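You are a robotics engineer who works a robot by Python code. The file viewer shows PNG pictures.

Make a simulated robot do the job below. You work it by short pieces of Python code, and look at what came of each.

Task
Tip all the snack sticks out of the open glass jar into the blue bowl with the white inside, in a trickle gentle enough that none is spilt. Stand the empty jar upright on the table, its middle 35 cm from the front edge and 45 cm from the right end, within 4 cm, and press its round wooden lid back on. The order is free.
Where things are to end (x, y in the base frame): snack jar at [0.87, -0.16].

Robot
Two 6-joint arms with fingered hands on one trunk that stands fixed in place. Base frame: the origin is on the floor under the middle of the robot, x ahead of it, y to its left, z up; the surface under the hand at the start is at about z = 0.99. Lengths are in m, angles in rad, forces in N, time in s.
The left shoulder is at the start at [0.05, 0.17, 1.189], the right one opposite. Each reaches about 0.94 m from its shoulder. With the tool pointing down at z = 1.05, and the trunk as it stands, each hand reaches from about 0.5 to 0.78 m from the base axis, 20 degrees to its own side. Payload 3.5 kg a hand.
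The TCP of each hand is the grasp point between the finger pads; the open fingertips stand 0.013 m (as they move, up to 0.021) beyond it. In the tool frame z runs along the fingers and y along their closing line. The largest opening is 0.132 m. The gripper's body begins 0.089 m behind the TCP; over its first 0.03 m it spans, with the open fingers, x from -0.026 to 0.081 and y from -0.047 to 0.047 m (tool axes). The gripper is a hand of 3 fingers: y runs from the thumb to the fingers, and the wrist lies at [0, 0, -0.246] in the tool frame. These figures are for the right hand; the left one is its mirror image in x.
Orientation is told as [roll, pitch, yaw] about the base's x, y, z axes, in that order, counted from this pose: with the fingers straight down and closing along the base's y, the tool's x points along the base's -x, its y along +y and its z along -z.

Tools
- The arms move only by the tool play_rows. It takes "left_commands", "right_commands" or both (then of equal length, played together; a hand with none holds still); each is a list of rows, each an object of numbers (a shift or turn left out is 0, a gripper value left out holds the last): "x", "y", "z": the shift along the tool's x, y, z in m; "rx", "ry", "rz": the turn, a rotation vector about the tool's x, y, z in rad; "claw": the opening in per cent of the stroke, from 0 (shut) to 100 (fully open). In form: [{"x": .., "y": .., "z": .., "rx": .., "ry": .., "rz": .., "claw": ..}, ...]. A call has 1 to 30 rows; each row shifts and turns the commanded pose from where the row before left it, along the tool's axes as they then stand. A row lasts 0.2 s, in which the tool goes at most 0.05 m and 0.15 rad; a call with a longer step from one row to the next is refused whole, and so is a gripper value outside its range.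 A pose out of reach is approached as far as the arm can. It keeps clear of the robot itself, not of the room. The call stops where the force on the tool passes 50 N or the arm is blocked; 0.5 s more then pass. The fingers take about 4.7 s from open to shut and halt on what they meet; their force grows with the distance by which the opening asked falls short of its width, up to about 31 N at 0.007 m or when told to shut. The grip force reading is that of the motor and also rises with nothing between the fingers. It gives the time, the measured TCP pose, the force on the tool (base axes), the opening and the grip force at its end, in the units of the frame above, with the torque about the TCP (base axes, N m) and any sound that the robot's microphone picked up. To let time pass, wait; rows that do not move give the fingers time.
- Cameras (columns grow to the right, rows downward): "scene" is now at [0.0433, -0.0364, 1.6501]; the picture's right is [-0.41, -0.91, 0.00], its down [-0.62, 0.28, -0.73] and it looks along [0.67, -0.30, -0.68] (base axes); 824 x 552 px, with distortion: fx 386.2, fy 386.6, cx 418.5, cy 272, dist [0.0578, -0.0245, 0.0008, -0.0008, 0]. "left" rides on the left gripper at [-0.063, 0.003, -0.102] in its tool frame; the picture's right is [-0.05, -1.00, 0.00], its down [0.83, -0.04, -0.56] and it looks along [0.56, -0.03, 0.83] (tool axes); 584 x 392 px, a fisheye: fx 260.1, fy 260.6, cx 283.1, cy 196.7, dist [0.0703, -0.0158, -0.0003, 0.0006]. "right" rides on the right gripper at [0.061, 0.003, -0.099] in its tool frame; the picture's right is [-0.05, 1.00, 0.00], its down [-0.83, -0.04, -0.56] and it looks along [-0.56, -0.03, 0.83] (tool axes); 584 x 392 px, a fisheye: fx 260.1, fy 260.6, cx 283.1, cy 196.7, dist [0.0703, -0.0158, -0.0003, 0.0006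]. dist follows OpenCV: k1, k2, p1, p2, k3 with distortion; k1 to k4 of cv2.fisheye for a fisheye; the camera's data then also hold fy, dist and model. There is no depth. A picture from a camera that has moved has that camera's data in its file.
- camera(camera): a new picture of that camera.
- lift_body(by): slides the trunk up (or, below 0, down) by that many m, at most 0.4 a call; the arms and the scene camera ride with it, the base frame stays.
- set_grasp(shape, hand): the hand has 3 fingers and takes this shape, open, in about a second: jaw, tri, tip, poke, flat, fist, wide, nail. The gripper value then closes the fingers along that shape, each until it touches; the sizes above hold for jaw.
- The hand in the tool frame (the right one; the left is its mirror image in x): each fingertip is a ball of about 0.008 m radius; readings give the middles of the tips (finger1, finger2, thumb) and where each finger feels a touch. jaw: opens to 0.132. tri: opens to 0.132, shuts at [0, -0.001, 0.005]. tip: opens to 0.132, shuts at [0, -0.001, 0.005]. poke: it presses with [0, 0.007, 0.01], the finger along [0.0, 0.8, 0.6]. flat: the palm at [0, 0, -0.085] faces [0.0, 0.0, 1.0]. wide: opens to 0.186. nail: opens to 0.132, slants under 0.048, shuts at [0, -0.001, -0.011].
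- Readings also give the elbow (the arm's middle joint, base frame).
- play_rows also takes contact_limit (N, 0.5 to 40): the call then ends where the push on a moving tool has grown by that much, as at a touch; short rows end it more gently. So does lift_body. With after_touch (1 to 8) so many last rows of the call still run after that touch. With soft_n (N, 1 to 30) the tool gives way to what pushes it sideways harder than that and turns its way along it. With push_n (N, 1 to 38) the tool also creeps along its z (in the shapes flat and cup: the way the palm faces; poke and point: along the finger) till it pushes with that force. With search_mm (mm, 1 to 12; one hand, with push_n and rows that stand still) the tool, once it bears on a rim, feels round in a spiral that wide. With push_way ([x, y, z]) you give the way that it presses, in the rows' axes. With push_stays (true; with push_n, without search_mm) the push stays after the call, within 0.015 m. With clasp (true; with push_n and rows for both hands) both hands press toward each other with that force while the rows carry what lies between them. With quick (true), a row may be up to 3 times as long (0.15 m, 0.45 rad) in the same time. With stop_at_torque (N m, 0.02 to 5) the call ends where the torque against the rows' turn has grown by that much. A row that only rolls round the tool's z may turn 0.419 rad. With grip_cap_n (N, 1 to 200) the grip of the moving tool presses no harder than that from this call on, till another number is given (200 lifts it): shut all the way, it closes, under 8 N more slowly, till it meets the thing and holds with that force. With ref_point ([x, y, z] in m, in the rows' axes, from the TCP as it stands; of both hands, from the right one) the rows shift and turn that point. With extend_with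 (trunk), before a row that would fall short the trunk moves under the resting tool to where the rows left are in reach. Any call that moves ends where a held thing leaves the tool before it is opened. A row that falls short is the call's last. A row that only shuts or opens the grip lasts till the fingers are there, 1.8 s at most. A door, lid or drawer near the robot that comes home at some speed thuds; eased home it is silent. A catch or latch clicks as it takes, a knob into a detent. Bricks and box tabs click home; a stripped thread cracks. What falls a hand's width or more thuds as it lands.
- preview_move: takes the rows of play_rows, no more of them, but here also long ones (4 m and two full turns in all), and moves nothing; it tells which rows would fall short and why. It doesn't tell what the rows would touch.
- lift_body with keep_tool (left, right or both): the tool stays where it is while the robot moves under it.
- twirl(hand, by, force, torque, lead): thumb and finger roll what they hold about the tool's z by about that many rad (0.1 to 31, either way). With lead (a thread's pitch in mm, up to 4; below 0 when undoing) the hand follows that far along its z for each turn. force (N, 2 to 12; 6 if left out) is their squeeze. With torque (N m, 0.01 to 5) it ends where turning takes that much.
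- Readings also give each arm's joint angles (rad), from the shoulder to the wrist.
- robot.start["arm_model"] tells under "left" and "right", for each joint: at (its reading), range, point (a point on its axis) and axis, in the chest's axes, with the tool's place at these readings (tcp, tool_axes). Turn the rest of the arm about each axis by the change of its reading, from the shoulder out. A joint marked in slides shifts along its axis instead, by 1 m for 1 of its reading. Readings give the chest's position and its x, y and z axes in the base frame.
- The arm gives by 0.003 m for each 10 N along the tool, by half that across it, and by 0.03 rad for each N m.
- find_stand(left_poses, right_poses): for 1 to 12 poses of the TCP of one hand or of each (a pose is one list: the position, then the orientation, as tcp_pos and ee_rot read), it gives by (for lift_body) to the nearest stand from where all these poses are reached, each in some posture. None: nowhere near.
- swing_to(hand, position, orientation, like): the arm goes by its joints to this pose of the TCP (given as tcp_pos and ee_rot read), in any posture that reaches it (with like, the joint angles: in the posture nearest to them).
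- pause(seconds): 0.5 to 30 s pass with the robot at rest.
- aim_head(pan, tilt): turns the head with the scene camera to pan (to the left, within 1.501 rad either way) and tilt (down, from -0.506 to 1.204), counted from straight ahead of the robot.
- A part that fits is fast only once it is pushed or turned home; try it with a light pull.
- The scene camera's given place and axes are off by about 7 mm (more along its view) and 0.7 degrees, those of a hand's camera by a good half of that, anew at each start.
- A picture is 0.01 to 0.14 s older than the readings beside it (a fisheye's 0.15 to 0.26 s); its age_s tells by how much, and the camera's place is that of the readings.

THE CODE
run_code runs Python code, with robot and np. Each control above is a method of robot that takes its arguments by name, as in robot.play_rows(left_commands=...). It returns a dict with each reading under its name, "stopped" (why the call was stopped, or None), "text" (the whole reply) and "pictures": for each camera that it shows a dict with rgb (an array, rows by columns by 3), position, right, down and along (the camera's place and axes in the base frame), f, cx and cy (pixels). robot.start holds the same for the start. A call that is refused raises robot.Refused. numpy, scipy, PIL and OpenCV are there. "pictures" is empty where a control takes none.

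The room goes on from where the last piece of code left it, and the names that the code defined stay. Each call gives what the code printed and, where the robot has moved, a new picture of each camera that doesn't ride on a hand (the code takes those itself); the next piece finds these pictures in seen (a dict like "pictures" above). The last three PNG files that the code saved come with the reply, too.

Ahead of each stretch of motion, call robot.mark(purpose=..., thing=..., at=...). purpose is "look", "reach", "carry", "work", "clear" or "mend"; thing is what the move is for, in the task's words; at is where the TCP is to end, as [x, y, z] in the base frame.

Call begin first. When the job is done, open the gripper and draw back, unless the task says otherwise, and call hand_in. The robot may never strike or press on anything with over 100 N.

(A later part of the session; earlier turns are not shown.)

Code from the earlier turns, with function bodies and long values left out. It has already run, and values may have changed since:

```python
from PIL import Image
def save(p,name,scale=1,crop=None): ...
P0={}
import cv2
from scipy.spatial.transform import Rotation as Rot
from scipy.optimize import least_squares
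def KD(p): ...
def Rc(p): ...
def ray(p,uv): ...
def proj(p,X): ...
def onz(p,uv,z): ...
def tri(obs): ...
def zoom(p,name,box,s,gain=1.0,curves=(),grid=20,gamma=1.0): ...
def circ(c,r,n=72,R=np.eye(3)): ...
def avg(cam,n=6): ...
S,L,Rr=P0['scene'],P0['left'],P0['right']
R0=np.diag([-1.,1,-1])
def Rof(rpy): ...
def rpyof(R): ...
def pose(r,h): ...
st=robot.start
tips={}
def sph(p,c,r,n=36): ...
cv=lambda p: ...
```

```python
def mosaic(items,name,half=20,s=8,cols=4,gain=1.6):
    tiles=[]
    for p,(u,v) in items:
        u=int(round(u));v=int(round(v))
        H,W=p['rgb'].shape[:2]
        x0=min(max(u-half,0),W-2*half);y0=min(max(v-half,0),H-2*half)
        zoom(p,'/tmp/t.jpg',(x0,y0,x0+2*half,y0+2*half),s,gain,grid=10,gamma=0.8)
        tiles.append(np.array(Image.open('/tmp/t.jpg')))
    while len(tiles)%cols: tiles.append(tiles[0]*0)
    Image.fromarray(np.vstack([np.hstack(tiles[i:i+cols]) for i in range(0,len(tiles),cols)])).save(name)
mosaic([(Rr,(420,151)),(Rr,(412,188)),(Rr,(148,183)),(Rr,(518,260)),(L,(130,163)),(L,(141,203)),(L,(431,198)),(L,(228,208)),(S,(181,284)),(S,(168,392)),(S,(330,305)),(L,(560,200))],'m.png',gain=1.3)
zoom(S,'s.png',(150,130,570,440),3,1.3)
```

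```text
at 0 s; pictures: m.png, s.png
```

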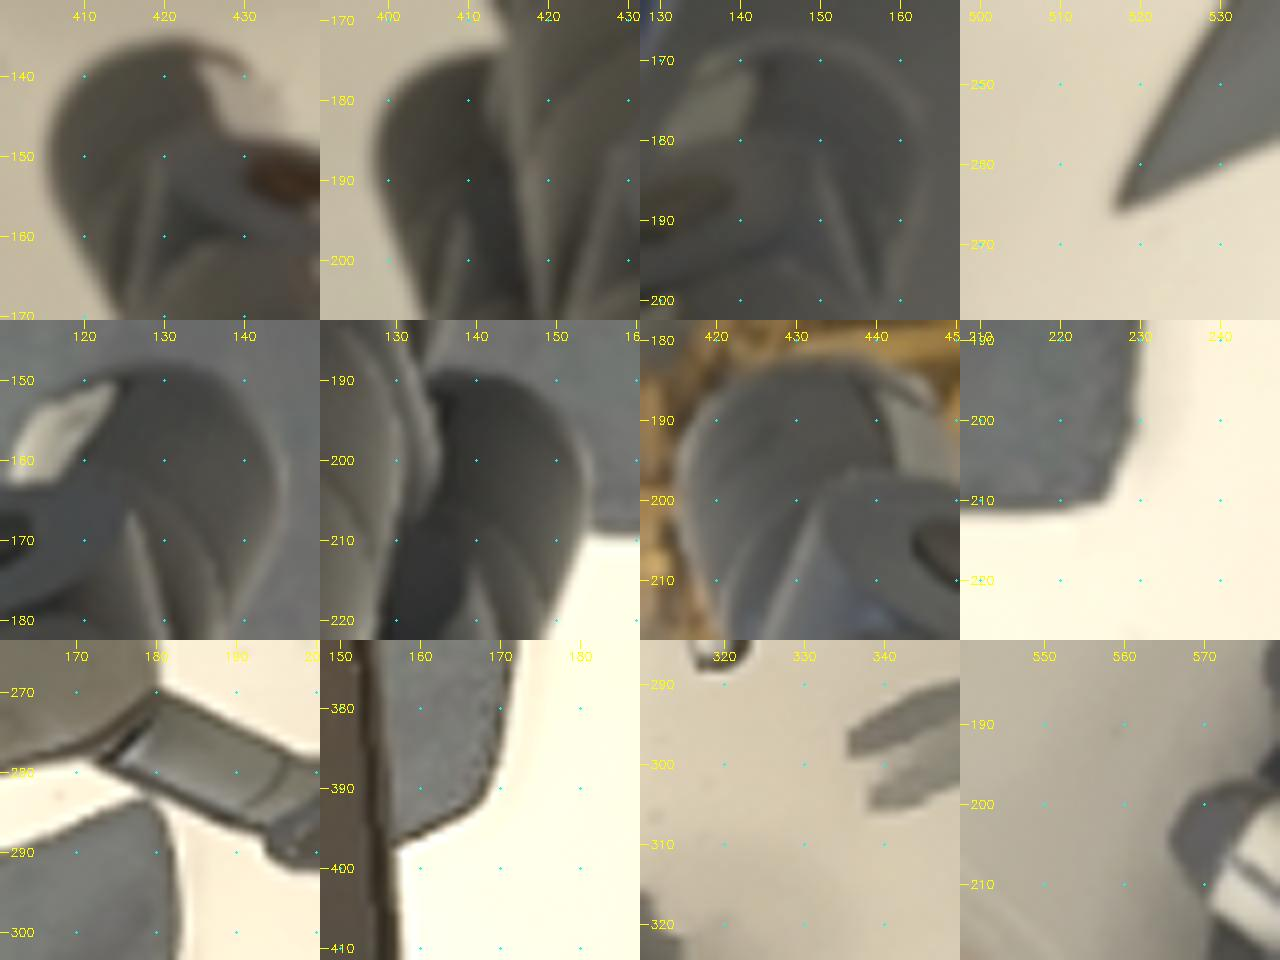

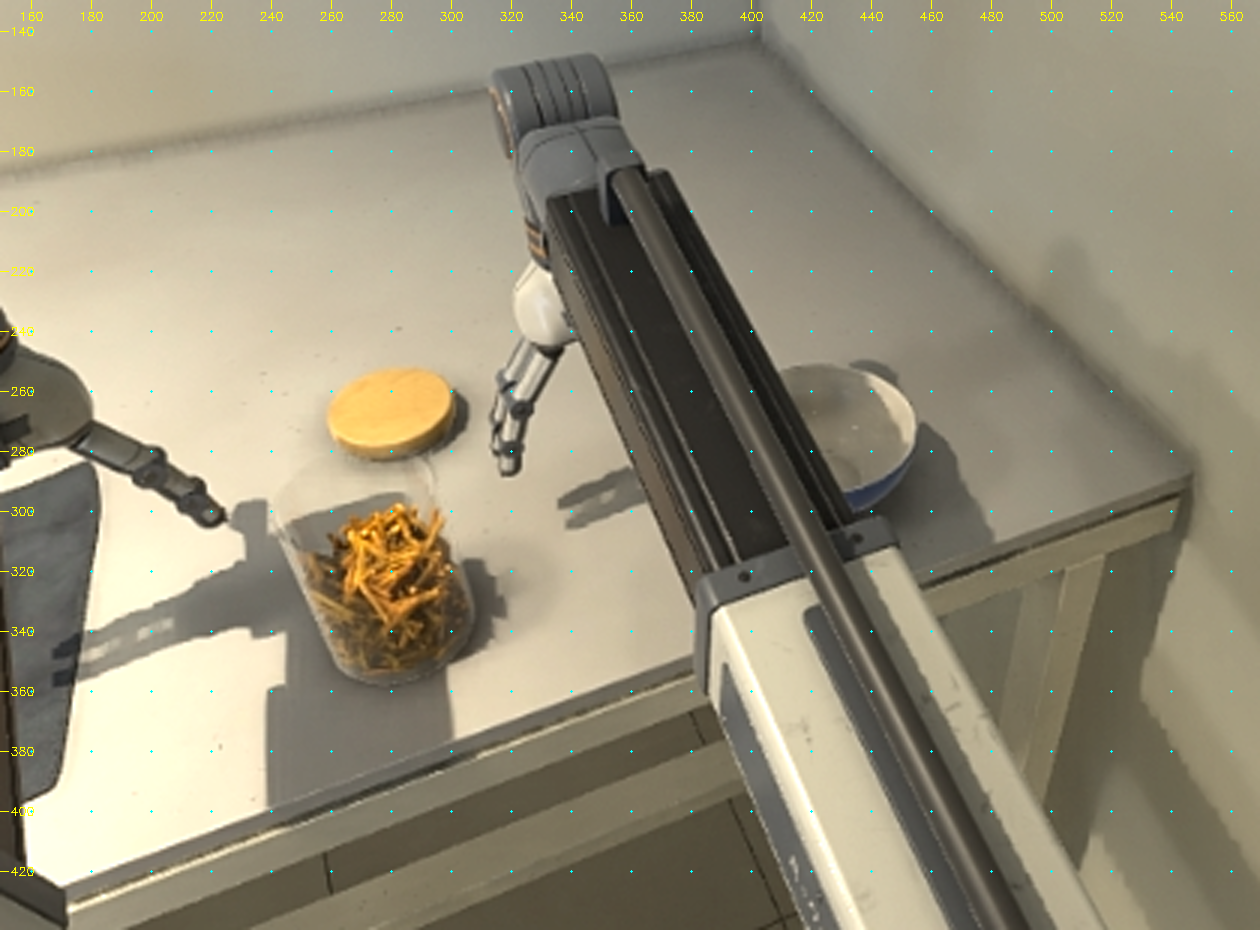

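```python
def corr(p,e):
    q=dict(p); R=Rc(p); U,_,Vt=np.linalg.svd(R); R=U@Vt
    q['position']=np.array(p['position'])+np.array(e[:3])@R
    R2=Rot.from_rotvec(e[3:6]).as_matrix()@R
    q['right'],q['down'],q['along']=R2; return q
names=['scene','left','right']
known=[('scene',tips['left'][2],(220,301.3),0.7),('scene',tips['right'][0],(319.5,284.6),0.7),('scene',tips['right'][1],(316.8,277.8),0.7),
('left',tips['left'][0],(129.5,164),2),('left',tips['left'][1],(140,203.5),2),('left',tips['left'][2],(431,197.7),2),('left',tips['right'][0],(573.5,205.5),2),
('right',tips['right'][0],(421,150.7),2),('right',tips['right'][1],(412.3,188.5),2),('right',tips['right'][2],(147,183),2)]
feat=[{'scene':(311.6,306.5),'left':(516.4,136),'right':(398,138.7)},{'scene':(317.5,301.5),'left':(527.4,132.5),'right':(379.8,146.3)},
{'scene':(180,283.7),'right':(516.7,266)},{'scene':(168,392),'left':(226,210)},
{'scene':(335.4,297.5),'left':(547,141.5),'right':(335,146.5)},{'scene':(338,304.5),'left':(539.3,160.5),'right':(336.5,117.5)},
{'scene':(223,378.3),'left':(321,222)},{'left':(539,242.5),'right':(226,75)}]
edge={'scene':[(547,287),(481,310),(455,319.5),(300,376),(239,399.5),(180,421.5)],'left':[(390,261),(420,260),(550,250),(150,252),(280,260.5)]}
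def res(x):
    C={n:corr(P0[n],x[6*i:6*i+6]) for i,n in enumerate(names)}; zt=x[18]; r=[]
    for n,X,uv,s in known: r+=list((proj(C[n],X)[0]-uv)/s)
    for k,f in enumerate(feat):
        X=[x[20+2*k],x[21+2*k],zt+(0.002 if k in(2,3) else 0)]
        for n,uv in f.items(): r+=list((proj(C[n],X)[0]-uv)/(0.7 if n=='scene' else 1))
    for n in edge: r+=list((onz(C[n],edge[n],zt)[:,0]-x[19])/0.002)
    r+=list(x[:6]/[.005,.005,.01,.012,.012,.012])+list(x[6:12]/[.003,.003,.007,.008,.008,.008])+list(x[12:18]/[.003,.003,.007,.008,.008,.008])+[(zt-0.99)/0.005]
    return np.array(r)
x0=np.r_[np.zeros(18),0.99,0.52,np.concatenate([onz(P0[list(f)[0]],list(f.values())[0],0.99)[0,:2] for f in feat])]
sol=least_squares(res,x0,loss='soft_l1',x_scale=0.01); x=sol.x
print(x[:18].reshape(3,6),x[18:20]); print(np.round(res(x),1))
E={n:x[6*i:6*i+6].copy() for i,n in enumerate(names)}; ZT=x[18]; FEAT=np.c_[x[20:].reshape(-1,2),np.full(len(feat),ZT)]
S,L,Rr=[corr(P0[n],E[n]) for n in names]
print('corner',onz(S,[(547,287),(404,145)],ZT))
def dcurve(p,C,pts):
    uv=proj(p,C); pts=np.array(pts,float)
    a=uv;b=np.roll(uv,-1,0);ab=b-a
    t=np.clip(((pts[:,None]-a)*ab).sum(2)/((ab**2).sum(1)+1e-12),0,1)
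    dv=pts[:,None]-(a+t[...,None]*ab); d=np.linalg.norm(dv,axis=2); i=d.argmin(1); k=np.arange(len(pts))
    sg=np.sign(ab[i,0]*dv[k,i,1]-ab[i,1]*dv[k,i,0])
    return d[k,i]*sg
def fitcirc(obs,x0):
    f=lambda x:np.concatenate([dcurve(p,circ(x[:3],x[3],180),pts) for p,pts in obs])
    s=least_squares(f,x0,x_scale=0.01); return s.x,np.round(s.fun,1)
print('bowl',fitcirc([(S,[(410,253),(423,250.7),(440,254),(450,261.5),(455,271.5),(451,282.5),(442,290),(431,293.5)]),(Rr,[(62,2),(80,12),(100,32),(112,52),(124,85),(131,125),(127,163),(115,187),(100,199),(78,204),(50,198),(20,179),(1,156)])],[0.65,-0.33,1.06,0.08]))
print('lid',fitcirc([(S,[(258.7,269),(262,261.5),(270,255.5),(284,252.2),(295,255),(300,262),(297,269),(288,275.2),(275,278.2),(264,276)]),(Rr,[(405,246),(390,253.5),(380,261.5),(373,271),(370.3,281),(374,291),(384,296)])],[0.85,-0.05,1.01,0.05]))
print('jar rim',fitcirc([(S,[(241,300),(243,294),(250,286),(258,281),(291,282),(295,290)]),(L,[(575,246),(573,262),(563,281),(545,299),(520,317),(503,326)])],[0.62,0.0,1.15,0.055]))
print('bowl floor',fitcirc([(Rr,[(60,88),(64,68),(75,54),(90,50.5),(104,54),(121,113),(110,125),(96,129),(80,124),(66,110)]),(S,[(428,281.5),(433,284),(436.5,289)])],[0.65,-0.33,1.0,0.04]))
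```

```text
[[ 0.0014 -0.0007 -0.0062 -0.0105 -0.0093 -0.0068]
 [-0.0011 -0.001   0.004  -0.0015 -0.0037  0.0049]
 [ 0.0013  0.0049 -0.0138  0.0001 -0.0067 -0.0034]] [0.9925 0.5232]
[ -0.7   0.7   0.4   0.2  -0.1   0.2  -0.8   0.1   0.5   0.5   0.5   0.3  -0.2  -1.   -0.6   0.1   0.1   0.3   0.4   0.6   0.5  -0.4  -0.2   0.9   0.3   0.7
   0.8   0.7   0.    0.5   0.3   1.    0.1  -0.6   0.4  -0.2  -0.6   0.1   0.5  -0.1  -0.4  -0.1  -0.5  -1.   -0.5  -0.6  -0.1  -0.1  -1.   -0.8  -0.4  -0.3
   0.6   0.   -0.5  -0.1  18.9 -51.    0.2  -1.1  -0.7   0.3   0.2   0.4  -0.5  -0.6   0.4   0.7   1.5  -1.1  -0.3   0.3  -0.1  -0.6  -0.9  -0.8  -0.6  -0.4
  -0.3   0.6  -0.2  -0.5   0.6   0.4   1.6  -2.    0.   -0.8  -0.4   0.5]
corner [[ 0.5218 -0.6049  0.9925]
 [ 1.4064 -0.6047  0.9925]]
bowl (array([ 0.6335, -0.3238,  1.0585,  0.0726]), array([ 0.1,  0.5,  0.5, -0.2,  0. , -0.3,  0.2,  0.4, -0.1, -0.2,  0.3,  0. , -0.6,  0.1,  0.5,  0.6, -0. , -0.9, -1.1,  0.4,  1. ]))
lid (array([ 0.8509, -0.0285,  1.0123,  0.049 ]), array([ 0.1,  0.1,  0.3,  0.4, -0.1,  0.1, -0. , -0.2, -0.2, -0.2, -0.1,  0.2,  0.3,  0. , -0.3, -0. , -0.2]))
jar rim (array([ 0.6399, -0.0094,  1.1464,  0.0482]), array([ 9.2,  3.9, -5. , -9.2, -6. ,  2.3, 14. ,  2.1, -6.6, -8.7, -5. ,  1.5]))
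bowl floor (array([ 0.6329, -0.321 ,  1.004 ,  0.0334]), array([ 0.5, -0.2,  0.1, -0.7,  0.4,  0.6, -0.3, -0.4,  0. ,  1. , -1.5, -1. ,  0.3]))
at 0 s; pictures: none, as the robot has not moved
```

```python
feat=feat[:-1]
sol=least_squares(res,x[:-2],x_scale=0.01); x=sol.x
print(x[:18].reshape(3,6),x[18:20])
E={n:x[6*i:6*i+6].copy() for i,n in enumerate(names)}; ZT=x[18]; FEAT=np.c_[x[20:].reshape(-1,2),np.full(len(feat),ZT)]
S,L,Rr=[corr(P0[n],E[n]) for n in names]
sil=[(S,[(243,311),(250,325.5),(257,341),(261,350),(303,314),(306,325)]),(L,[(403,212),(412,230),(421,246),(480,156),(500,172),(530,199),(555,222)]),(Rr,[(455,114),(480,130),(510,150),(540,172),(560,188),(480,9.5),(500,9),(520,9.5)])]
def silres(c):
    r=[]
    for p,pts in sil:
        d=ray(p,pts)[:,:2]; d/=np.linalg.norm(d,axis=1,keepdims=True); o=c[:2]-p['position'][:2]
        r+=list(np.abs(d[:,0]*o[1]-d[:,1]*o[0])-c[2])
    return np.array(r)
s=least_squares(silres,[0.63,0.0,0.05]); print(s.x,s.fun*1000); J=s.x
cv=[(circ([J[0],J[1],z],J[2],60),c) for z,c in[(ZT,(255,0,0)),(1.12,(0,200,0)),(1.14,(0,0,255))]]
def enh(p):
    q=dict(p); a=p['rgb'].astype(np.float32); g=cv2.GaussianBlur(a,(0,0),4); q['rgb']=np.clip(128+(a-g)*8,0,255).astype(np.uint8); return q
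zoom(enh(S),'s.png',(225,240,345,370),8,1,cv,grid=10)
zoom(enh(L),'l.png',(380,120,584,350),5,1,cv)
zoom(Rr,'r.png',(360,0,584,220),5,1.6,cv)
```

```text
[[ 0.0015 -0.0017 -0.0067 -0.0094 -0.0093 -0.0065]
 [-0.0008 -0.001   0.0039 -0.0013 -0.0016  0.0032]
 [ 0.0012  0.0047 -0.0134  0.0017 -0.0079 -0.0008]] [0.9925 0.523 ]
[0.6292 0.0047 0.0494] [ 1.0011  0.218   0.0492  0.0256  0.3657 -0.0984 -1.2557 -0.0494 -0.1552 -0.2098 -0.1818 -0.646  -0.0372 -0.8323  0.0891  0.3623  0.4834  0.5162 -0.1312
  0.2249  0.2615]
at 0 s; pictures: s.png, l.png, r.png
```

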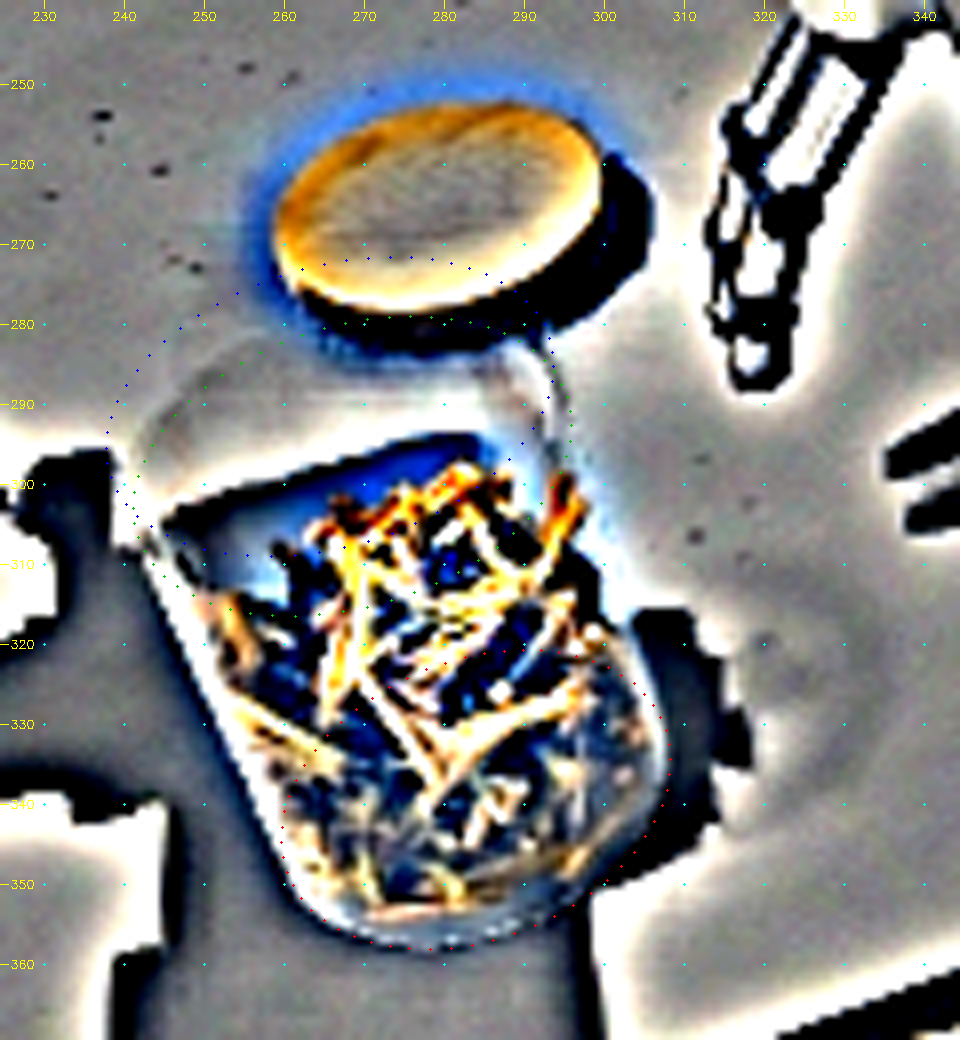

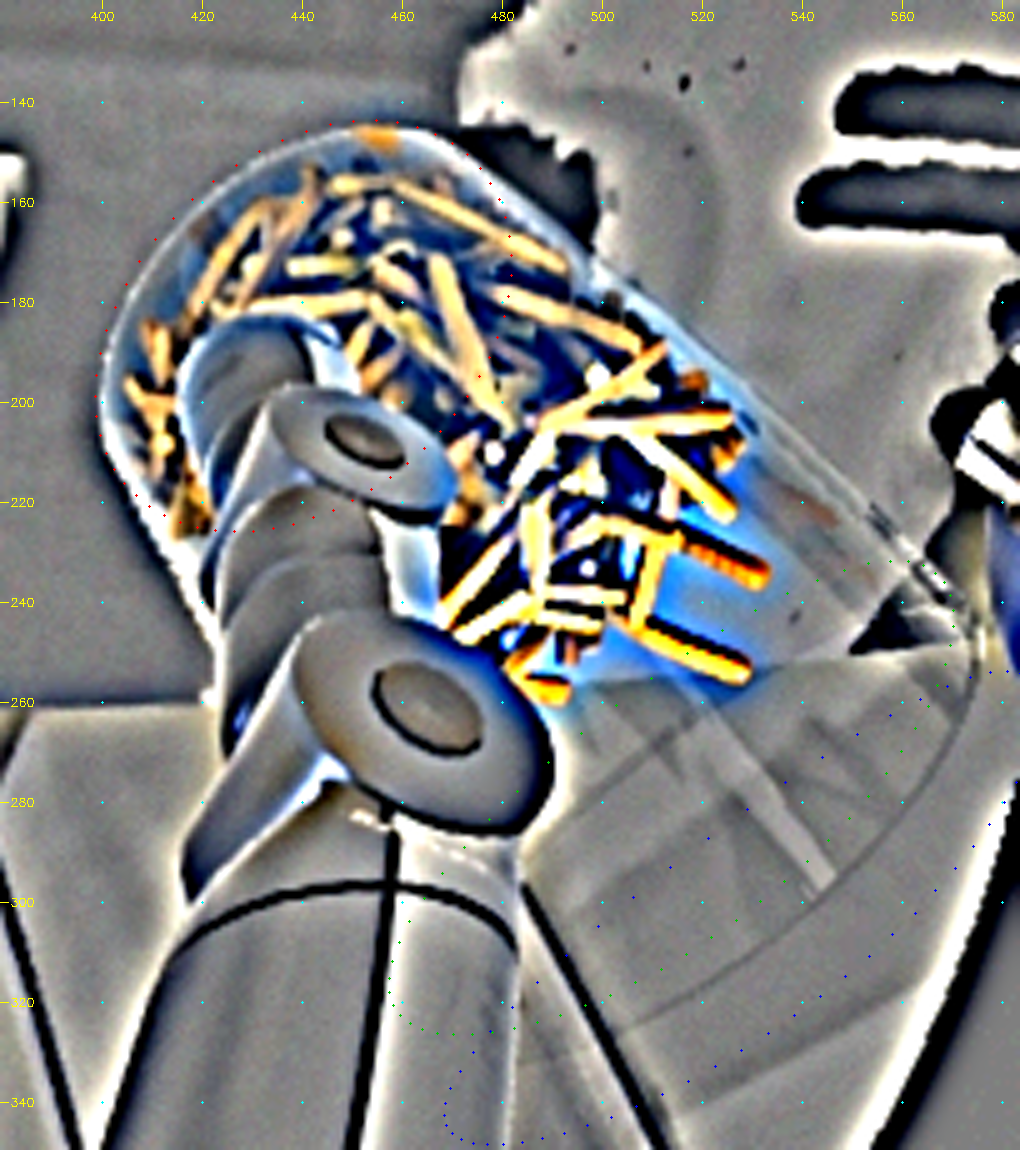

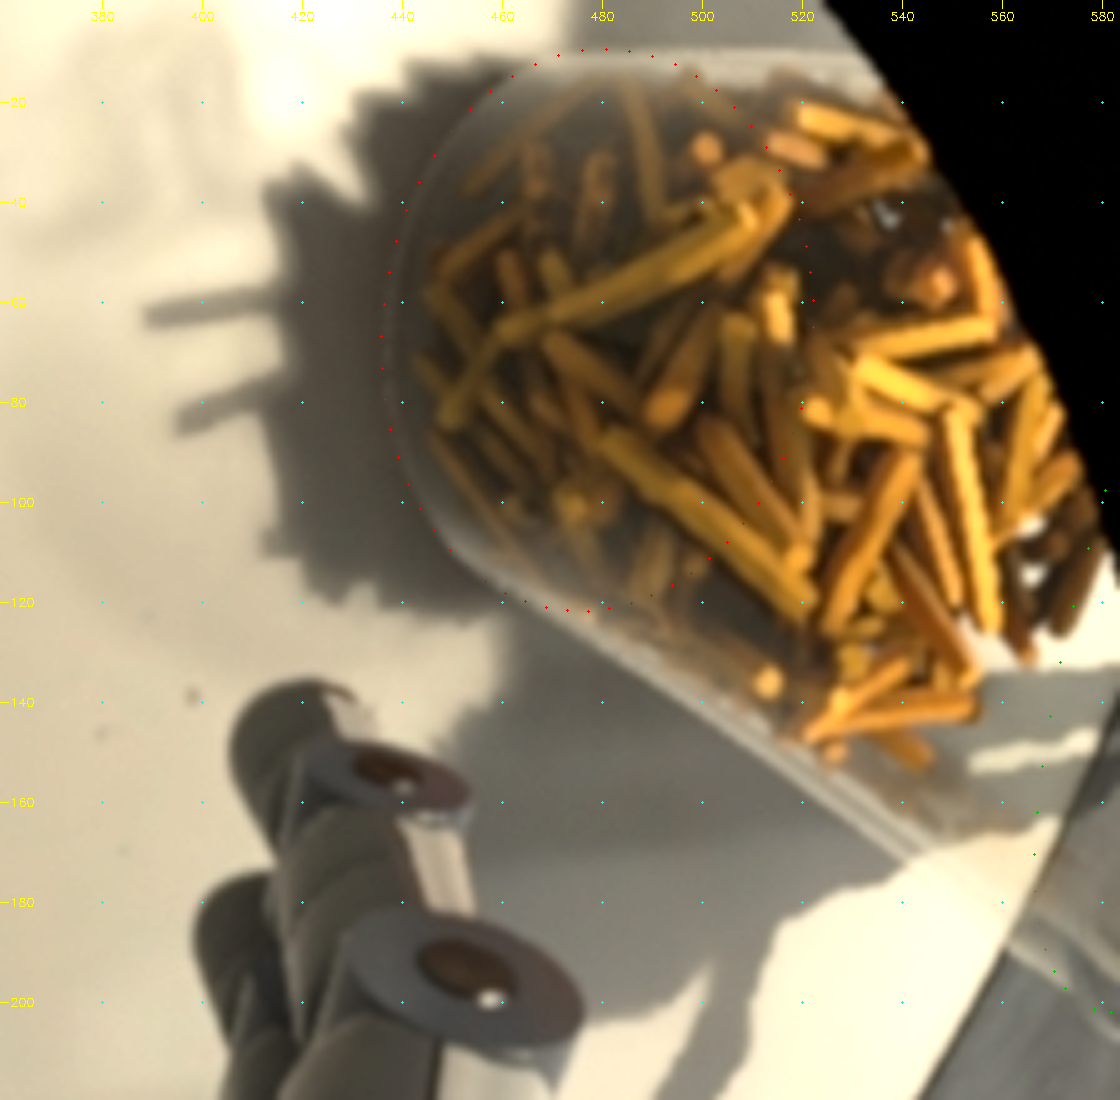

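```python
print('rim z',least_squares(lambda z:np.r_[dcurve(S,circ([J[0],J[1],z[0]],J[2],180),[(241,300),(243,294),(250,285),(256,281),(292,282),(295,290)]),dcurve(L,circ([J[0],J[1],z[0]],J[2],180),[(574,262),(564,281),(546,299),(520,318),(503,327)])],[1.123]).x)
B,_=fitcirc([(S,[(410,253),(423,250.7),(440,254),(450,261.5),(455,271.5),(451,282.5),(442,290),(431,293.5)]),(Rr,[(62,2),(80,12),(100,32),(112,52),(124,85),(131,125),(127,163),(115,187),(100,199),(78,204),(50,198),(20,179),(1,156)])],[0.65,-0.33,1.06,0.08]);print(B)
def onx(p,uv,x):
    d=ray(p,uv); o=np.array(p['position']); return o+d*((x-o[0])/d[:,0])[:,None]
pl,Rl=pose(st,'left'); pr,Rr0=pose(st,'right')
print('thumb joints',(onx(S,[(179,274.5),(199.5,286.5),(212.5,295.5),(220,301.3)],0.682)-pl)@Rl)
AM=st['arm_model']; chest=np.array(st['chest position'])
def fk(h,q,ch=None):
    m=AM[h]; R=np.eye(3); t=np.zeros(3); pts=[]
    for i in range(7):
        a=np.array(m['axis'][i]);p=np.array(m['point'][i]);dq=q[i]-m['at'][i]
        pts.append(R@p+t)
        if m['slides'][i]: t=t+R@a*dq
        elif np.linalg.norm(a)>0:
            Q=Rot.from_rotvec(a/np.linalg.norm(a)*dq).as_matrix(); t=t+R@(p-Q@p); R=R@Q
    c=chest if ch is None else ch
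    return R@np.array(m['tcp'])+t+c,R@np.array(m['tool_axes']).T,np.array(pts)+c
def ik(h,p,R,q0,ch=None):
    idx=[0,1,3,4,5,6]
    def f(x):
        q=np.zeros(7);q[idx]=x;a,b,_=fk(h,q,ch); return np.r_[a-p,0.3*Rot.from_matrix(b@R.T).as_rotvec()]
    s=least_squares(f,np.array(q0)[idx]);q=np.zeros(7);q[idx]=s.x;return q
def Rz(a): return Rot.from_euler('z',a).as_matrix()
def Ry(a): return Rot.from_euler('y',a).as_matrix()
rad=np.radians
def Rlean(head,lean): return Rz(rad(head))@Ry(-rad(lean))@R0
def slerp(Ra,Rb,s): return Ra@Rot.from_rotvec(s*Rot.from_matrix(Ra.T@Rb).as_rotvec()).as_matrix()
def sm(s): s=np.clip(s,0,1); return s*s*(3-2*s)
def bez(P,s):
    P=[np.array(p,float) for p in P]
    while len(P)>1: P=[a+(b-a)*s for a,b in zip(P[:-1],P[1:])]
    return P[0]
def torows(p,R,path,claw=None):
    rows=[]
    for i,(p2,R2) in enumerate(path):
        t=R.T@(p2-p); r=Rot.from_matrix(R.T@R2).as_rotvec()
        row=dict(zip(['x','y','z','rx','ry','rz'],map(float,np.r_[t,r])))
        if claw is not None:
            c=claw[i] if hasattr(claw,'__len__') else claw
            if c is not None: row['claw']=float(c)
        rows.append(row); p,R=p2,R2
    return rows
def handpts(h,half=0.074):
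    sg=1 if h=='right' else -1; P=[]
    for x,s in[(0.012,1),(-0.012,1),(0,-1)]:
        for t in np.linspace(0,1,10):
            bul=(0.074-half)*0.6*np.sin(np.pi*t)
            P.append([x,s*(0.035+(half-0.035)*t+bul),-0.09+0.095*t,0.012-0.004*t])
    for x in np.linspace(-0.028,0.081,8):
        for y in np.linspace(-0.047,0.047,5):
            for z in(-0.089,-0.12,-0.14): P.append([sg*x,y*(1 if x<0.03 else 0.6),z,0.0])
    for z in np.linspace(-0.16,-0.246,5): P.append([0,0,z,0.045])
    return np.array(P)
def dcyl(X,c,r,z0,z1):
    dr=np.hypot(X[:,0]-c[0],X[:,1]-c[1])-r; dz=np.maximum(z0-X[:,2],X[:,2]-z1)
    return np.where((dr>0)&(dz>0),np.hypot(dr,dz),np.maximum(dr,dz))
HJ=0.131
psi=-65; Rg=Rlean(psi,78); hd=np.array([np.cos(rad(psi)),np.sin(rad(psi)),0])
pg=np.array([J[0],J[1],ZT+0.051])+0.004*hd
ppre=pg-0.075*hd+[0,0,0.008]
N=18
pathL=[(bez([pl,pl+[-0.04,0.015,0],ppre-0.06*hd+[0,0,0.01],ppre],sm(s)),slerp(Rl,Rg,sm(s*1.1))) for s in np.arange(1,N+1)/N]
pobs=np.array([0.525,-0.415,1.16]); Robs=Rlean(35,20)
pathR=[(bez([pr,pr+[-0.03,-0.02,0.09],pobs+[0.03,0.1,0.01],pobs],sm(s)),slerp(Rr0,Robs,sm(s))) for s in np.arange(1,N+1)/N]
for h,path in[('left',pathL),('right',pathR)]:
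    q=st[h+'_joint angles']; HP=handpts(h)
    for p,R in path:
        q=ik(h,p,R,q); X=p+HP[:,:3]@R.T
        print(h,np.round(q,2),'jar %.3f bowl %.3f table %.3f wall %.3f'%((dcyl(X,J,J[2],ZT,ZT+HJ)-HP[:,3]).min(),(dcyl(X,B,B[3],ZT,B[2])-HP[:,3]).min(),(X[:,2]-HP[:,3]).min()-ZT,(X[:,1]-HP[:,3]).min()+0.605))
print(robot.preview_move(left_commands=torows(pl,Rl,pathL),right_commands=torows(pr,Rr0,pathR))['text'])
```

```text
rim z [1.1278]
[ 0.6342 -0.3242  1.0579  0.0728]
thumb joints [[-0.0003 -0.0371 -0.0828]
 [-0.0003 -0.0567 -0.045 ]
 [-0.0003 -0.0692 -0.0158]
 [-0.0003 -0.0763  0.0035]]
left [ 0.    1.82  0.    0.23  0.01 -1.8   1.56] jar 0.048 bowl 0.345 table 0.094 wall 0.694
left [ 0.01  1.82  0.    0.21  0.03 -1.77  1.53] jar 0.046 bowl 0.345 table 0.092 wall 0.695
left [ 0.03  1.82  0.    0.2   0.08 -1.72  1.47] jar 0.043 bowl 0.346 table 0.088 wall 0.695
left [ 0.06  1.83  0.    0.17  0.14 -1.66  1.39] jar 0.040 bowl 0.346 table 0.084 wall 0.696
left [ 0.09  1.82  0.    0.15  0.22 -1.59  1.3 ] jar 0.037 bowl 0.345 table 0.078 wall 0.696
left [ 0.12  1.81  0.    0.12  0.32 -1.51  1.18] jar 0.035 bowl 0.344 table 0.072 wall 0.695
left [ 0.16  1.79  0.    0.09  0.44 -1.44  1.05] jar 0.035 bowl 0.342 table 0.065 wall 0.692
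left [ 0.2   1.75  0.    0.07  0.57 -1.38  0.89] jar 0.037 bowl 0.339 table 0.058 wall 0.688
left [ 0.24  1.7   0.    0.05  0.72 -1.33  0.71] jar 0.041 bowl 0.335 table 0.053 wall 0.683
left [ 0.27  1.64  0.    0.03  0.87 -1.3   0.53] jar 0.045 bowl 0.331 table 0.048 wall 0.676
left [ 0.29  1.58  0.    0.03  1.02 -1.3   0.35] jar 0.049 bowl 0.326 table 0.044 wall 0.669
left [ 0.3   1.52  0.    0.03  1.14 -1.31  0.19] jar 0.051 bowl 0.320 table 0.042 wall 0.662
left [ 0.3   1.47  0.    0.03  1.24 -1.33  0.06] jar 0.052 bowl 0.314 table 0.041 wall 0.655
left [ 0.29  1.43  0.    0.04  1.32 -1.35 -0.04] jar 0.051 bowl 0.308 table 0.040 wall 0.648
left [ 0.28  1.4   0.    0.04  1.36 -1.37 -0.11] jar 0.049 bowl 0.302 table 0.040 wall 0.641
left [ 0.27  1.39  0.    0.05  1.39 -1.37 -0.14] jar 0.045 bowl 0.296 table 0.039 wall 0.636
left [ 0.26  1.39  0.    0.05  1.39 -1.36 -0.15] jar 0.041 bowl 0.292 table 0.038 wall 0.632
left [ 0.26  1.39  0.    0.05  1.39 -1.36 -0.15] jar 0.040 bowl 0.291 table 0.038 wall 0.630
right [ 0.    1.79  0.    0.23  0.   -1.79 -1.58] jar 0.051 bowl 0.020 table 0.076 wall 0.353
right [ 0.    1.8   0.    0.22  0.   -1.79 -1.6 ] jar 0.052 bowl 0.023 table 0.082 wall 0.352
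right [ 0.01  1.81  0.    0.22  0.01 -1.79 -1.63] jar 0.054 bowl 0.029 table 0.092 wall 0.348
right [ 0.03  1.84  0.    0.21  0.02 -1.8  -1.67] jar 0.058 bowl 0.038 table 0.103 wall 0.342
right [ 0.05  1.86  0.    0.2   0.03 -1.8  -1.72] jar 0.066 bowl 0.049 table 0.114 wall 0.333
right [ 0.07  1.88  0.    0.19  0.04 -1.8  -1.79] jar 0.078 bowl 0.060 table 0.125 wall 0.320
right [ 0.11  1.91  0.    0.18  0.06 -1.81 -1.87] jar 0.094 bowl 0.070 table 0.135 wall 0.305
right [ 0.16  1.93  0.    0.16  0.08 -1.81 -1.96] jar 0.116 bowl 0.078 table 0.143 wall 0.286
right [ 0.21  1.95  0.    0.15  0.11 -1.81 -2.05] jar 0.142 bowl 0.084 table 0.150 wall 0.265
right [ 0.28  1.96  0.    0.14  0.14 -1.81 -2.16] jar 0.170 bowl 0.088 table 0.154 wall 0.242
right [ 0.34  1.97  0.    0.13  0.18 -1.81 -2.26] jar 0.199 bowl 0.091 table 0.156 wall 0.219
right [ 0.41  1.98  0.    0.12  0.21 -1.82 -2.36] jar 0.228 bowl 0.093 table 0.157 wall 0.193
right [ 0.47  1.98  0.    0.12  0.25 -1.82 -2.45] jar 0.254 bowl 0.098 table 0.156 wall 0.166
right [ 0.52  1.97  0.    0.12  0.28 -1.82 -2.54] jar 0.277 bowl 0.106 table 0.155 wall 0.143
right [ 0.57  1.97  0.    0.12  0.3  -1.82 -2.61] jar 0.296 bowl 0.111 table 0.153 wall 0.123
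right [ 0.6   1.96  0.    0.12  0.32 -1.82 -2.66] jar 0.310 bowl 0.113 table 0.152 wall 0.108
right [ 0.62  1.96  0.    0.12  0.34 -1.82 -2.69] jar 0.319 bowl 0.115 table 0.151 wall 0.099
right [ 0.63  1.95  0.    0.12  0.34 -1.82 -2.7 ] jar 0.322 bowl 0.115 table 0.151 wall 0.096
every row is in reach
left fingertips at the last pose, as now bent (base frame): [[0.67, 0.093, 1.062], [0.668, 0.098, 1.039], [0.534, 0.034, 1.051]]
right fingertips at the last pose, as now bent (base frame): [[0.473, -0.361, 1.152], [0.492, -0.348, 1.16], [0.568, -0.477, 1.157]]
at 0 s; pictures: scene
```

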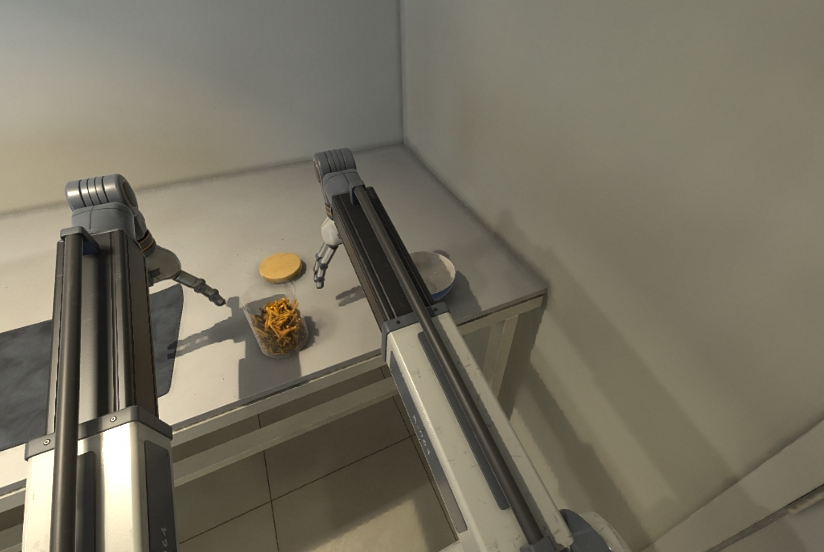

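```python
HJ=0.135; RJ=0.0494
# jar frame (origin: bottom centre; x: hand heading) in the tool frame
Rj0=Rz(rad(psi)); pj0=np.array([J[0],J[1],ZT])
Rtj=Rg.T@Rj0; ptj=Rg.T@(pj0-pg)
def tool_from_jar(pj,Rj):
    R=Rj@Rtj.T; return pj-R@ptj,R
def jar_pour(phi,off,zl,dh=-135,beta=80,side=0):
    Rd=Rz(rad(dh)); Rt=Rd@Ry(rad(phi)); lip=np.array([B[0],B[1],zl])+Rd@[off,side,0]
    return lip-Rt@[RJ,0,HJ],Rt@Rz(rad(beta))
prof=[(0.073,B[2]),(0.071,B[2]-0.012),(0.068,B[2]-0.025),(0.061,B[2]-0.04),(0.05,B[2]-0.053)]
def bowlpts(): return np.vstack([circ([B[0],B[1],z],r,120) for r,z in prof])
BP=bowlpts(); HPc=handpts('left',0.057)
def clear(pj,Rj):
    X=(BP-pj)@Rj; a=dcyl(X,[0,0],RJ,0,HJ).min()
    p,R=tool_from_jar(pj,Rj); Y=p+HPc[:,:3]@R.T
    b=(np.linalg.norm(Y[:,None]-BP,axis=2).min(1)-HPc[:,3]).min()
    return a,b,(Y[:,2]-HPc[:,3]).min()-ZT,(pj+circ([0,0,0],RJ)@Rj.T)[:,2].min()-ZT
from scipy.optimize import brentq
def zmin(phi,off,c=0.007):
    z=1.2
    while z>1.0 and dcyl((BP-jar_pour(phi,off,z)[0])@jar_pour(phi,off,z)[1],[0,0],RJ,0,HJ).min()>c: z-=0.001
    return z
q=ik('left',pg,Rg,[0.26,1.39,0,0.05,1.39,-1.36,-0.15]); print(q)
HR=handpts('right'); XR=pobs+HR[:,:3]@Robs.T
for phi in [50,60,70,80,90,100,110,120,130,140,150]:
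    z=max(zmin(phi,-0.033),1.045) if phi<125 else 1.08
    pj,Rj=jar_pour(phi,-0.033,z); p,R=tool_from_jar(pj,Rj); q=ik('left',p,R,q); Y=p+HPc[:,:3]@R.T
    print(phi,round(z,3),p,np.round(q,2),np.round(clear(pj,Rj),3),'other hand %.3f %.3f'%((np.linalg.norm(Y[:,None]-XR,axis=2)-HR[:,3]-HPc[:,3:4]).min(),dcyl((XR-pj)@Rj,[0,0],RJ,0,HJ).min()))
p,R=tool_from_jar(np.array([0.86,-0.16,ZT]),Rz(rad(-45))); print(p,ik('left',p,R,[0,1.39,0,0.15,1.2,-.6,0]))
```

```text
[ 0.1018  1.3763  0.      0.0703  1.4178 -1.2078 -0.1295]
50 1.1 [ 0.728  -0.236   1.0833] [-0.46  1.5   0.    0.14  0.93 -0.33 -0.3 ] [0.007 0.014 0.038 0.021] other hand 0.152 0.172
60 1.089 [ 0.729  -0.235   1.0892] [-0.48  1.5   0.    0.14  0.83 -0.28 -0.37] [0.007 0.022 0.039 0.029] other hand 0.146 0.173
70 1.079 [ 0.7279 -0.2361  1.096 ] [-0.5   1.5   0.    0.13  0.71 -0.22 -0.42] [0.006 0.029 0.042 0.04 ] other hand 0.140 0.172
80 1.072 [ 0.7248 -0.2392  1.1054] [-0.52  1.51  0.    0.13  0.53 -0.17 -0.4 ] [0.007 0.032 0.049 0.056] other hand 0.133 0.165
90 1.064 [ 0.7197 -0.2443  1.1127] [-0.55  1.51  0.    0.13  0.23 -0.11 -0.27] [0.006 0.034 0.055 0.071] other hand 0.119 0.156
100 1.057 [ 0.7128 -0.2512  1.1196] [-0.58  1.5   0.    0.12 -0.43 -0.07  0.22] [0.006 0.029 0.063 0.088] other hand 0.103 0.144
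110 1.05 [ 0.7044 -0.2596  1.1245] [-0.61  1.49  0.    0.12 -1.44 -0.08  1.07] [0.006 0.019 0.07  0.104] other hand 0.092 0.133
120 1.045 [ 0.6946 -0.2695  1.1292] [-0.64  1.48  0.    0.12 -1.95 -0.13  1.41] [0.009 0.009 0.074 0.12 ] other hand 0.085 0.123
130 1.08 [ 0.6837 -0.2803  1.1713] [-0.67  1.54  0.    0.11 -1.81 -0.16  1.1 ] [0.043 0.039 0.104 0.174] other hand 0.067 0.107
140 1.08 [ 0.6721 -0.2919  1.1757] [-0.7   1.52  0.    0.11 -2.07 -0.2   1.19] [0.044 0.033 0.096 0.191] other hand 0.065 0.100
150 1.08 [ 0.6602 -0.3038  1.1771] [-0.72  1.5   0.    0.11 -2.27 -0.25  1.22] [0.044 0.027 0.087 0.204] other hand 0.065 0.096
[ 0.8628 -0.1628  1.0435] [-0.2487  1.4284  0.      0.2491  1.3977 -0.5326  0.0775]
at 0 s; pictures: none, as the robot has not moved
```

```python
pobs=np.array([0.535,-0.435,1.16]); Robs=Rlean(40,16)
pathR=[(bez([pr,pr+[-0.03,-0.02,0.09],pobs+[0.03,0.1,0.01],pobs],sm(s)),slerp(Rr0,Robs,sm(s))) for s in np.arange(1,N+1)/N]
pv=robot.preview_move(left_commands=torows(pl,Rl,pathL),right_commands=torows(pr,Rr0,pathR))['text']; print(pv)
assert pv.startswith('every row')
CMD={'left':(pl,Rl),'right':(pr,Rr0)}
def play(left=None,right=None,lclaw=None,rclaw=None,quiet=False,**kw):
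    global last
    a={}
    if left is not None: a['left_commands']=torows(*CMD['left'],left,lclaw)
    if right is not None: a['right_commands']=torows(*CMD['right'],right,rclaw)
    r=robot.play_rows(**a,**kw); last=r
    for h,path in[('left',left),('right',right)]:
        if path is None: continue
        p,R=pose(r,h)
        CMD[h]=path[-1] if not r['stopped'] else (p,R)
        print(h,'err',p-path[-1][0],Rot.from_matrix(R@path[-1][1].T).as_rotvec())
    if not quiet or r['stopped']: print(r['text'])
    return r
def cam(c,n=1):
    ps=[robot.camera(camera=c)['pictures'][c] for _ in range(n)]
    p=dict(ps[-1]); p['rgb']=np.mean([q['rgb'].astype(float) for q in ps],0).round().astype(np.uint8)
    q=corr(p,E[c]); q['raw']=p; return q
robot.mark(purpose='reach',thing='snack jar',at=[float(v) for v in pg])
r=play(pathL,pathR)
S1,L1,R1=cam('scene',3),cam('left',3),cam('right',3)
cv=[(circ([J[0],J[1],z],J[2],60),(255,0,0)) for z in(ZT,ZT+HJ)]+[(circ(B[:3],B[3]),(0,255,0))]
zoom(L1,'l.png',(0,0,584,392),2,1.3,cv,grid=40); zoom(R1,'r.png',(0,0,584,392),2,1.5,cv,grid=40)
```

```text
every row is in reach
left fingertips at the last pose, as now bent (base frame): [[0.67, 0.093, 1.062], [0.668, 0.098, 1.039], [0.534, 0.034, 1.051]]
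right fingertips at the last pose, as now bent (base frame): [[0.478, -0.386, 1.153], [0.496, -0.371, 1.16], [0.582, -0.493, 1.157]]
Traceback (most recent call last):
  File "code10", line 25, in <module>
    r=play(pathL,pathR)
  File "code10", line 12, in play
    r=robot.play_rows(**a,**kw); last=r
Refused: row 8 steps farther than a row can; nothing moved
at 0 s; pictures: scene
```

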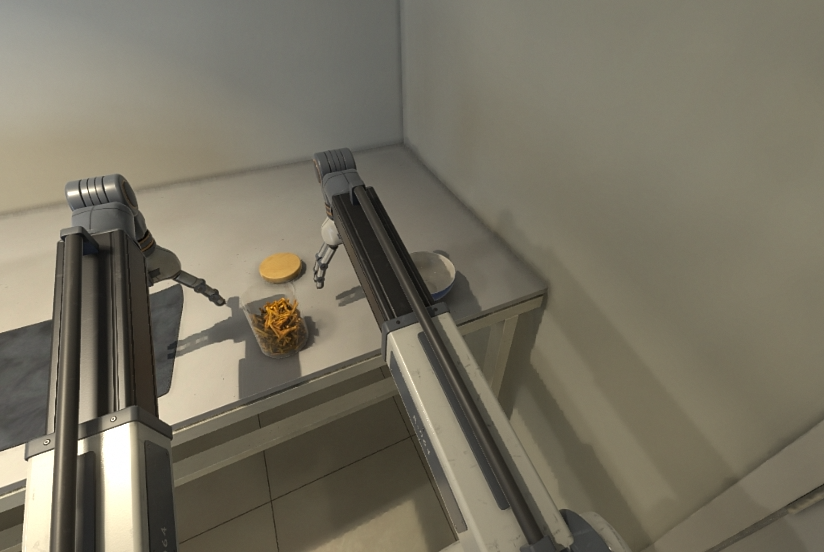

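```python
N=22
pathL=[(bez([pl,pl+[-0.04,0.015,0],ppre-0.06*hd+[0,0,0.01],ppre],sm(s)),slerp(Rl,Rg,sm(s*1.1))) for s in np.arange(1,N+1)/N]
pathR=[(bez([pr,pr+[-0.03,-0.02,0.09],pobs+[0.03,0.1,0.01],pobs],sm(s)),slerp(Rr0,Robs,sm(s))) for s in np.arange(1,N+1)/N]
r=play(pathL,pathR)
S1,L1,R1=cam('scene',3),cam('left',3),cam('right',3)
cv=[(circ([J[0],J[1],z],J[2],60),(255,0,0)) for z in(ZT,ZT+HJ)]+[(circ(B[:3],B[3]),(0,255,0))]
zoom(L1,'l.png',(0,0,584,392),2,1.3,cv,grid=40); zoom(R1,'r.png',(0,0,584,392),2,1.5,cv,grid=40)
```

```text
left err [-0.      0.0001 -0.0008] [0.0019 0.0039 0.0028]
right err [-0.0014  0.0001  0.0012] [ 0.0007  0.0022 -0.0006]
time_s: 5.5
left_tcp_pos: [0.5992, 0.0692, 1.0507]
left_ee_rot: [-0.013, -1.358, -1.119]
left_wrist_force: [-0.3, 0.6, -0.2]
left_ft_torque: [0.0, 0.0, -0.02]
left_width: 0.1322
left_gripper_force: 0.0
left_shape: jaw
left_fingertips: [[-0.0115, 0.0743, 0.0044], [0.0122, 0.0736, 0.0053], [-0.0005, -0.0752, 0.0045]]
left_joint angles: [0.257, 1.389, 0.0, 0.051, 1.389, -1.358, -0.14]
left_elbow: [0.4029, 0.2611, 1.1224]
right_tcp_pos: [0.5336, -0.4349, 1.1612]
right_ee_rot: [0.002, -0.278, 0.697]
right_wrist_force: [0.4, 0.3, -0.8]
right_ft_torque: [0.0, 0.01, 0.01]
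right_width: 0.1316
right_gripper_force: 0.0
right_shape: jaw
right_fingertips: [[0.0116, 0.0739, 0.005], [-0.0121, 0.0746, 0.0048], [0.0003, -0.0744, 0.0033]]
right_joint angles: [0.621, 1.948, 0.0, 0.15, 0.283, -1.864, -2.794]
right_elbow: [0.4051, -0.4236, 1.3609]
left joints allow a turn about the tool's z of: [2.793, -3.142]
right joints allow a turn about the tool's z of: [5.76, -0.175]
trunk travel left (down, up): [-0.674, 0.036]
chest position: [0.0007, 0.0002, 1.1891]
chest axes: [[1.0, 0.0, -0.0007], [0.0, 1.0, 0.0002], [0.0007, -0.0002, 1.0]]
head pan, tilt: [-0.421, 0.747]
at 6 s; pictures: scene, l.png, r.png
```

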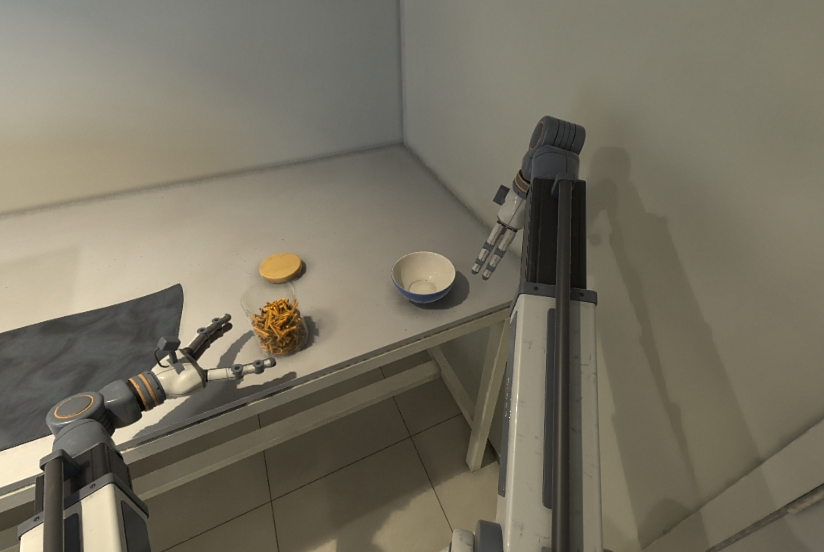

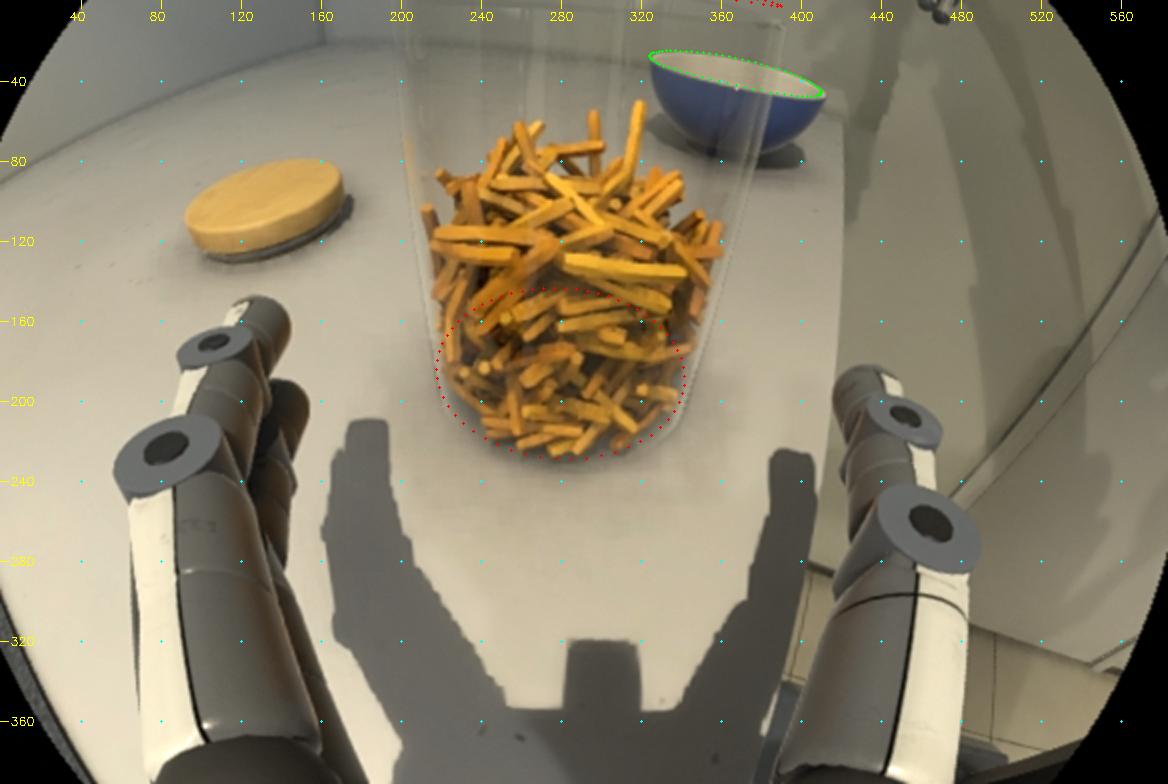

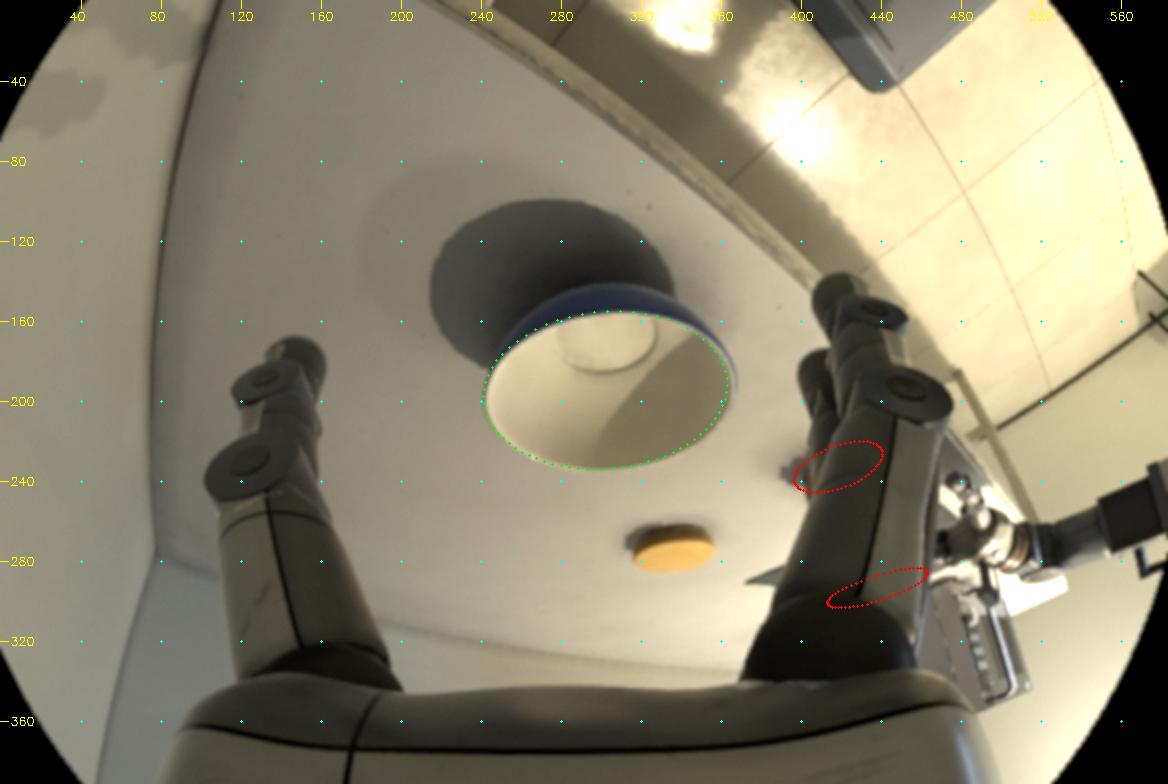

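```python
zoom(L1,'l.png',(180,0,420,240),5,1.3)
zoom(L1,'l2.png',(80,65,190,145),10,1.3,grid=10)
zoom(enh(L1),'l3.png',(180,0,420,120),5,1,[(circ([J[0],J[1],z],J[2],160),c) for z,c in[(1.12,(255,0,0))]])
```

```text
at 6 s; pictures: l.png, l2.png, l3.png
```

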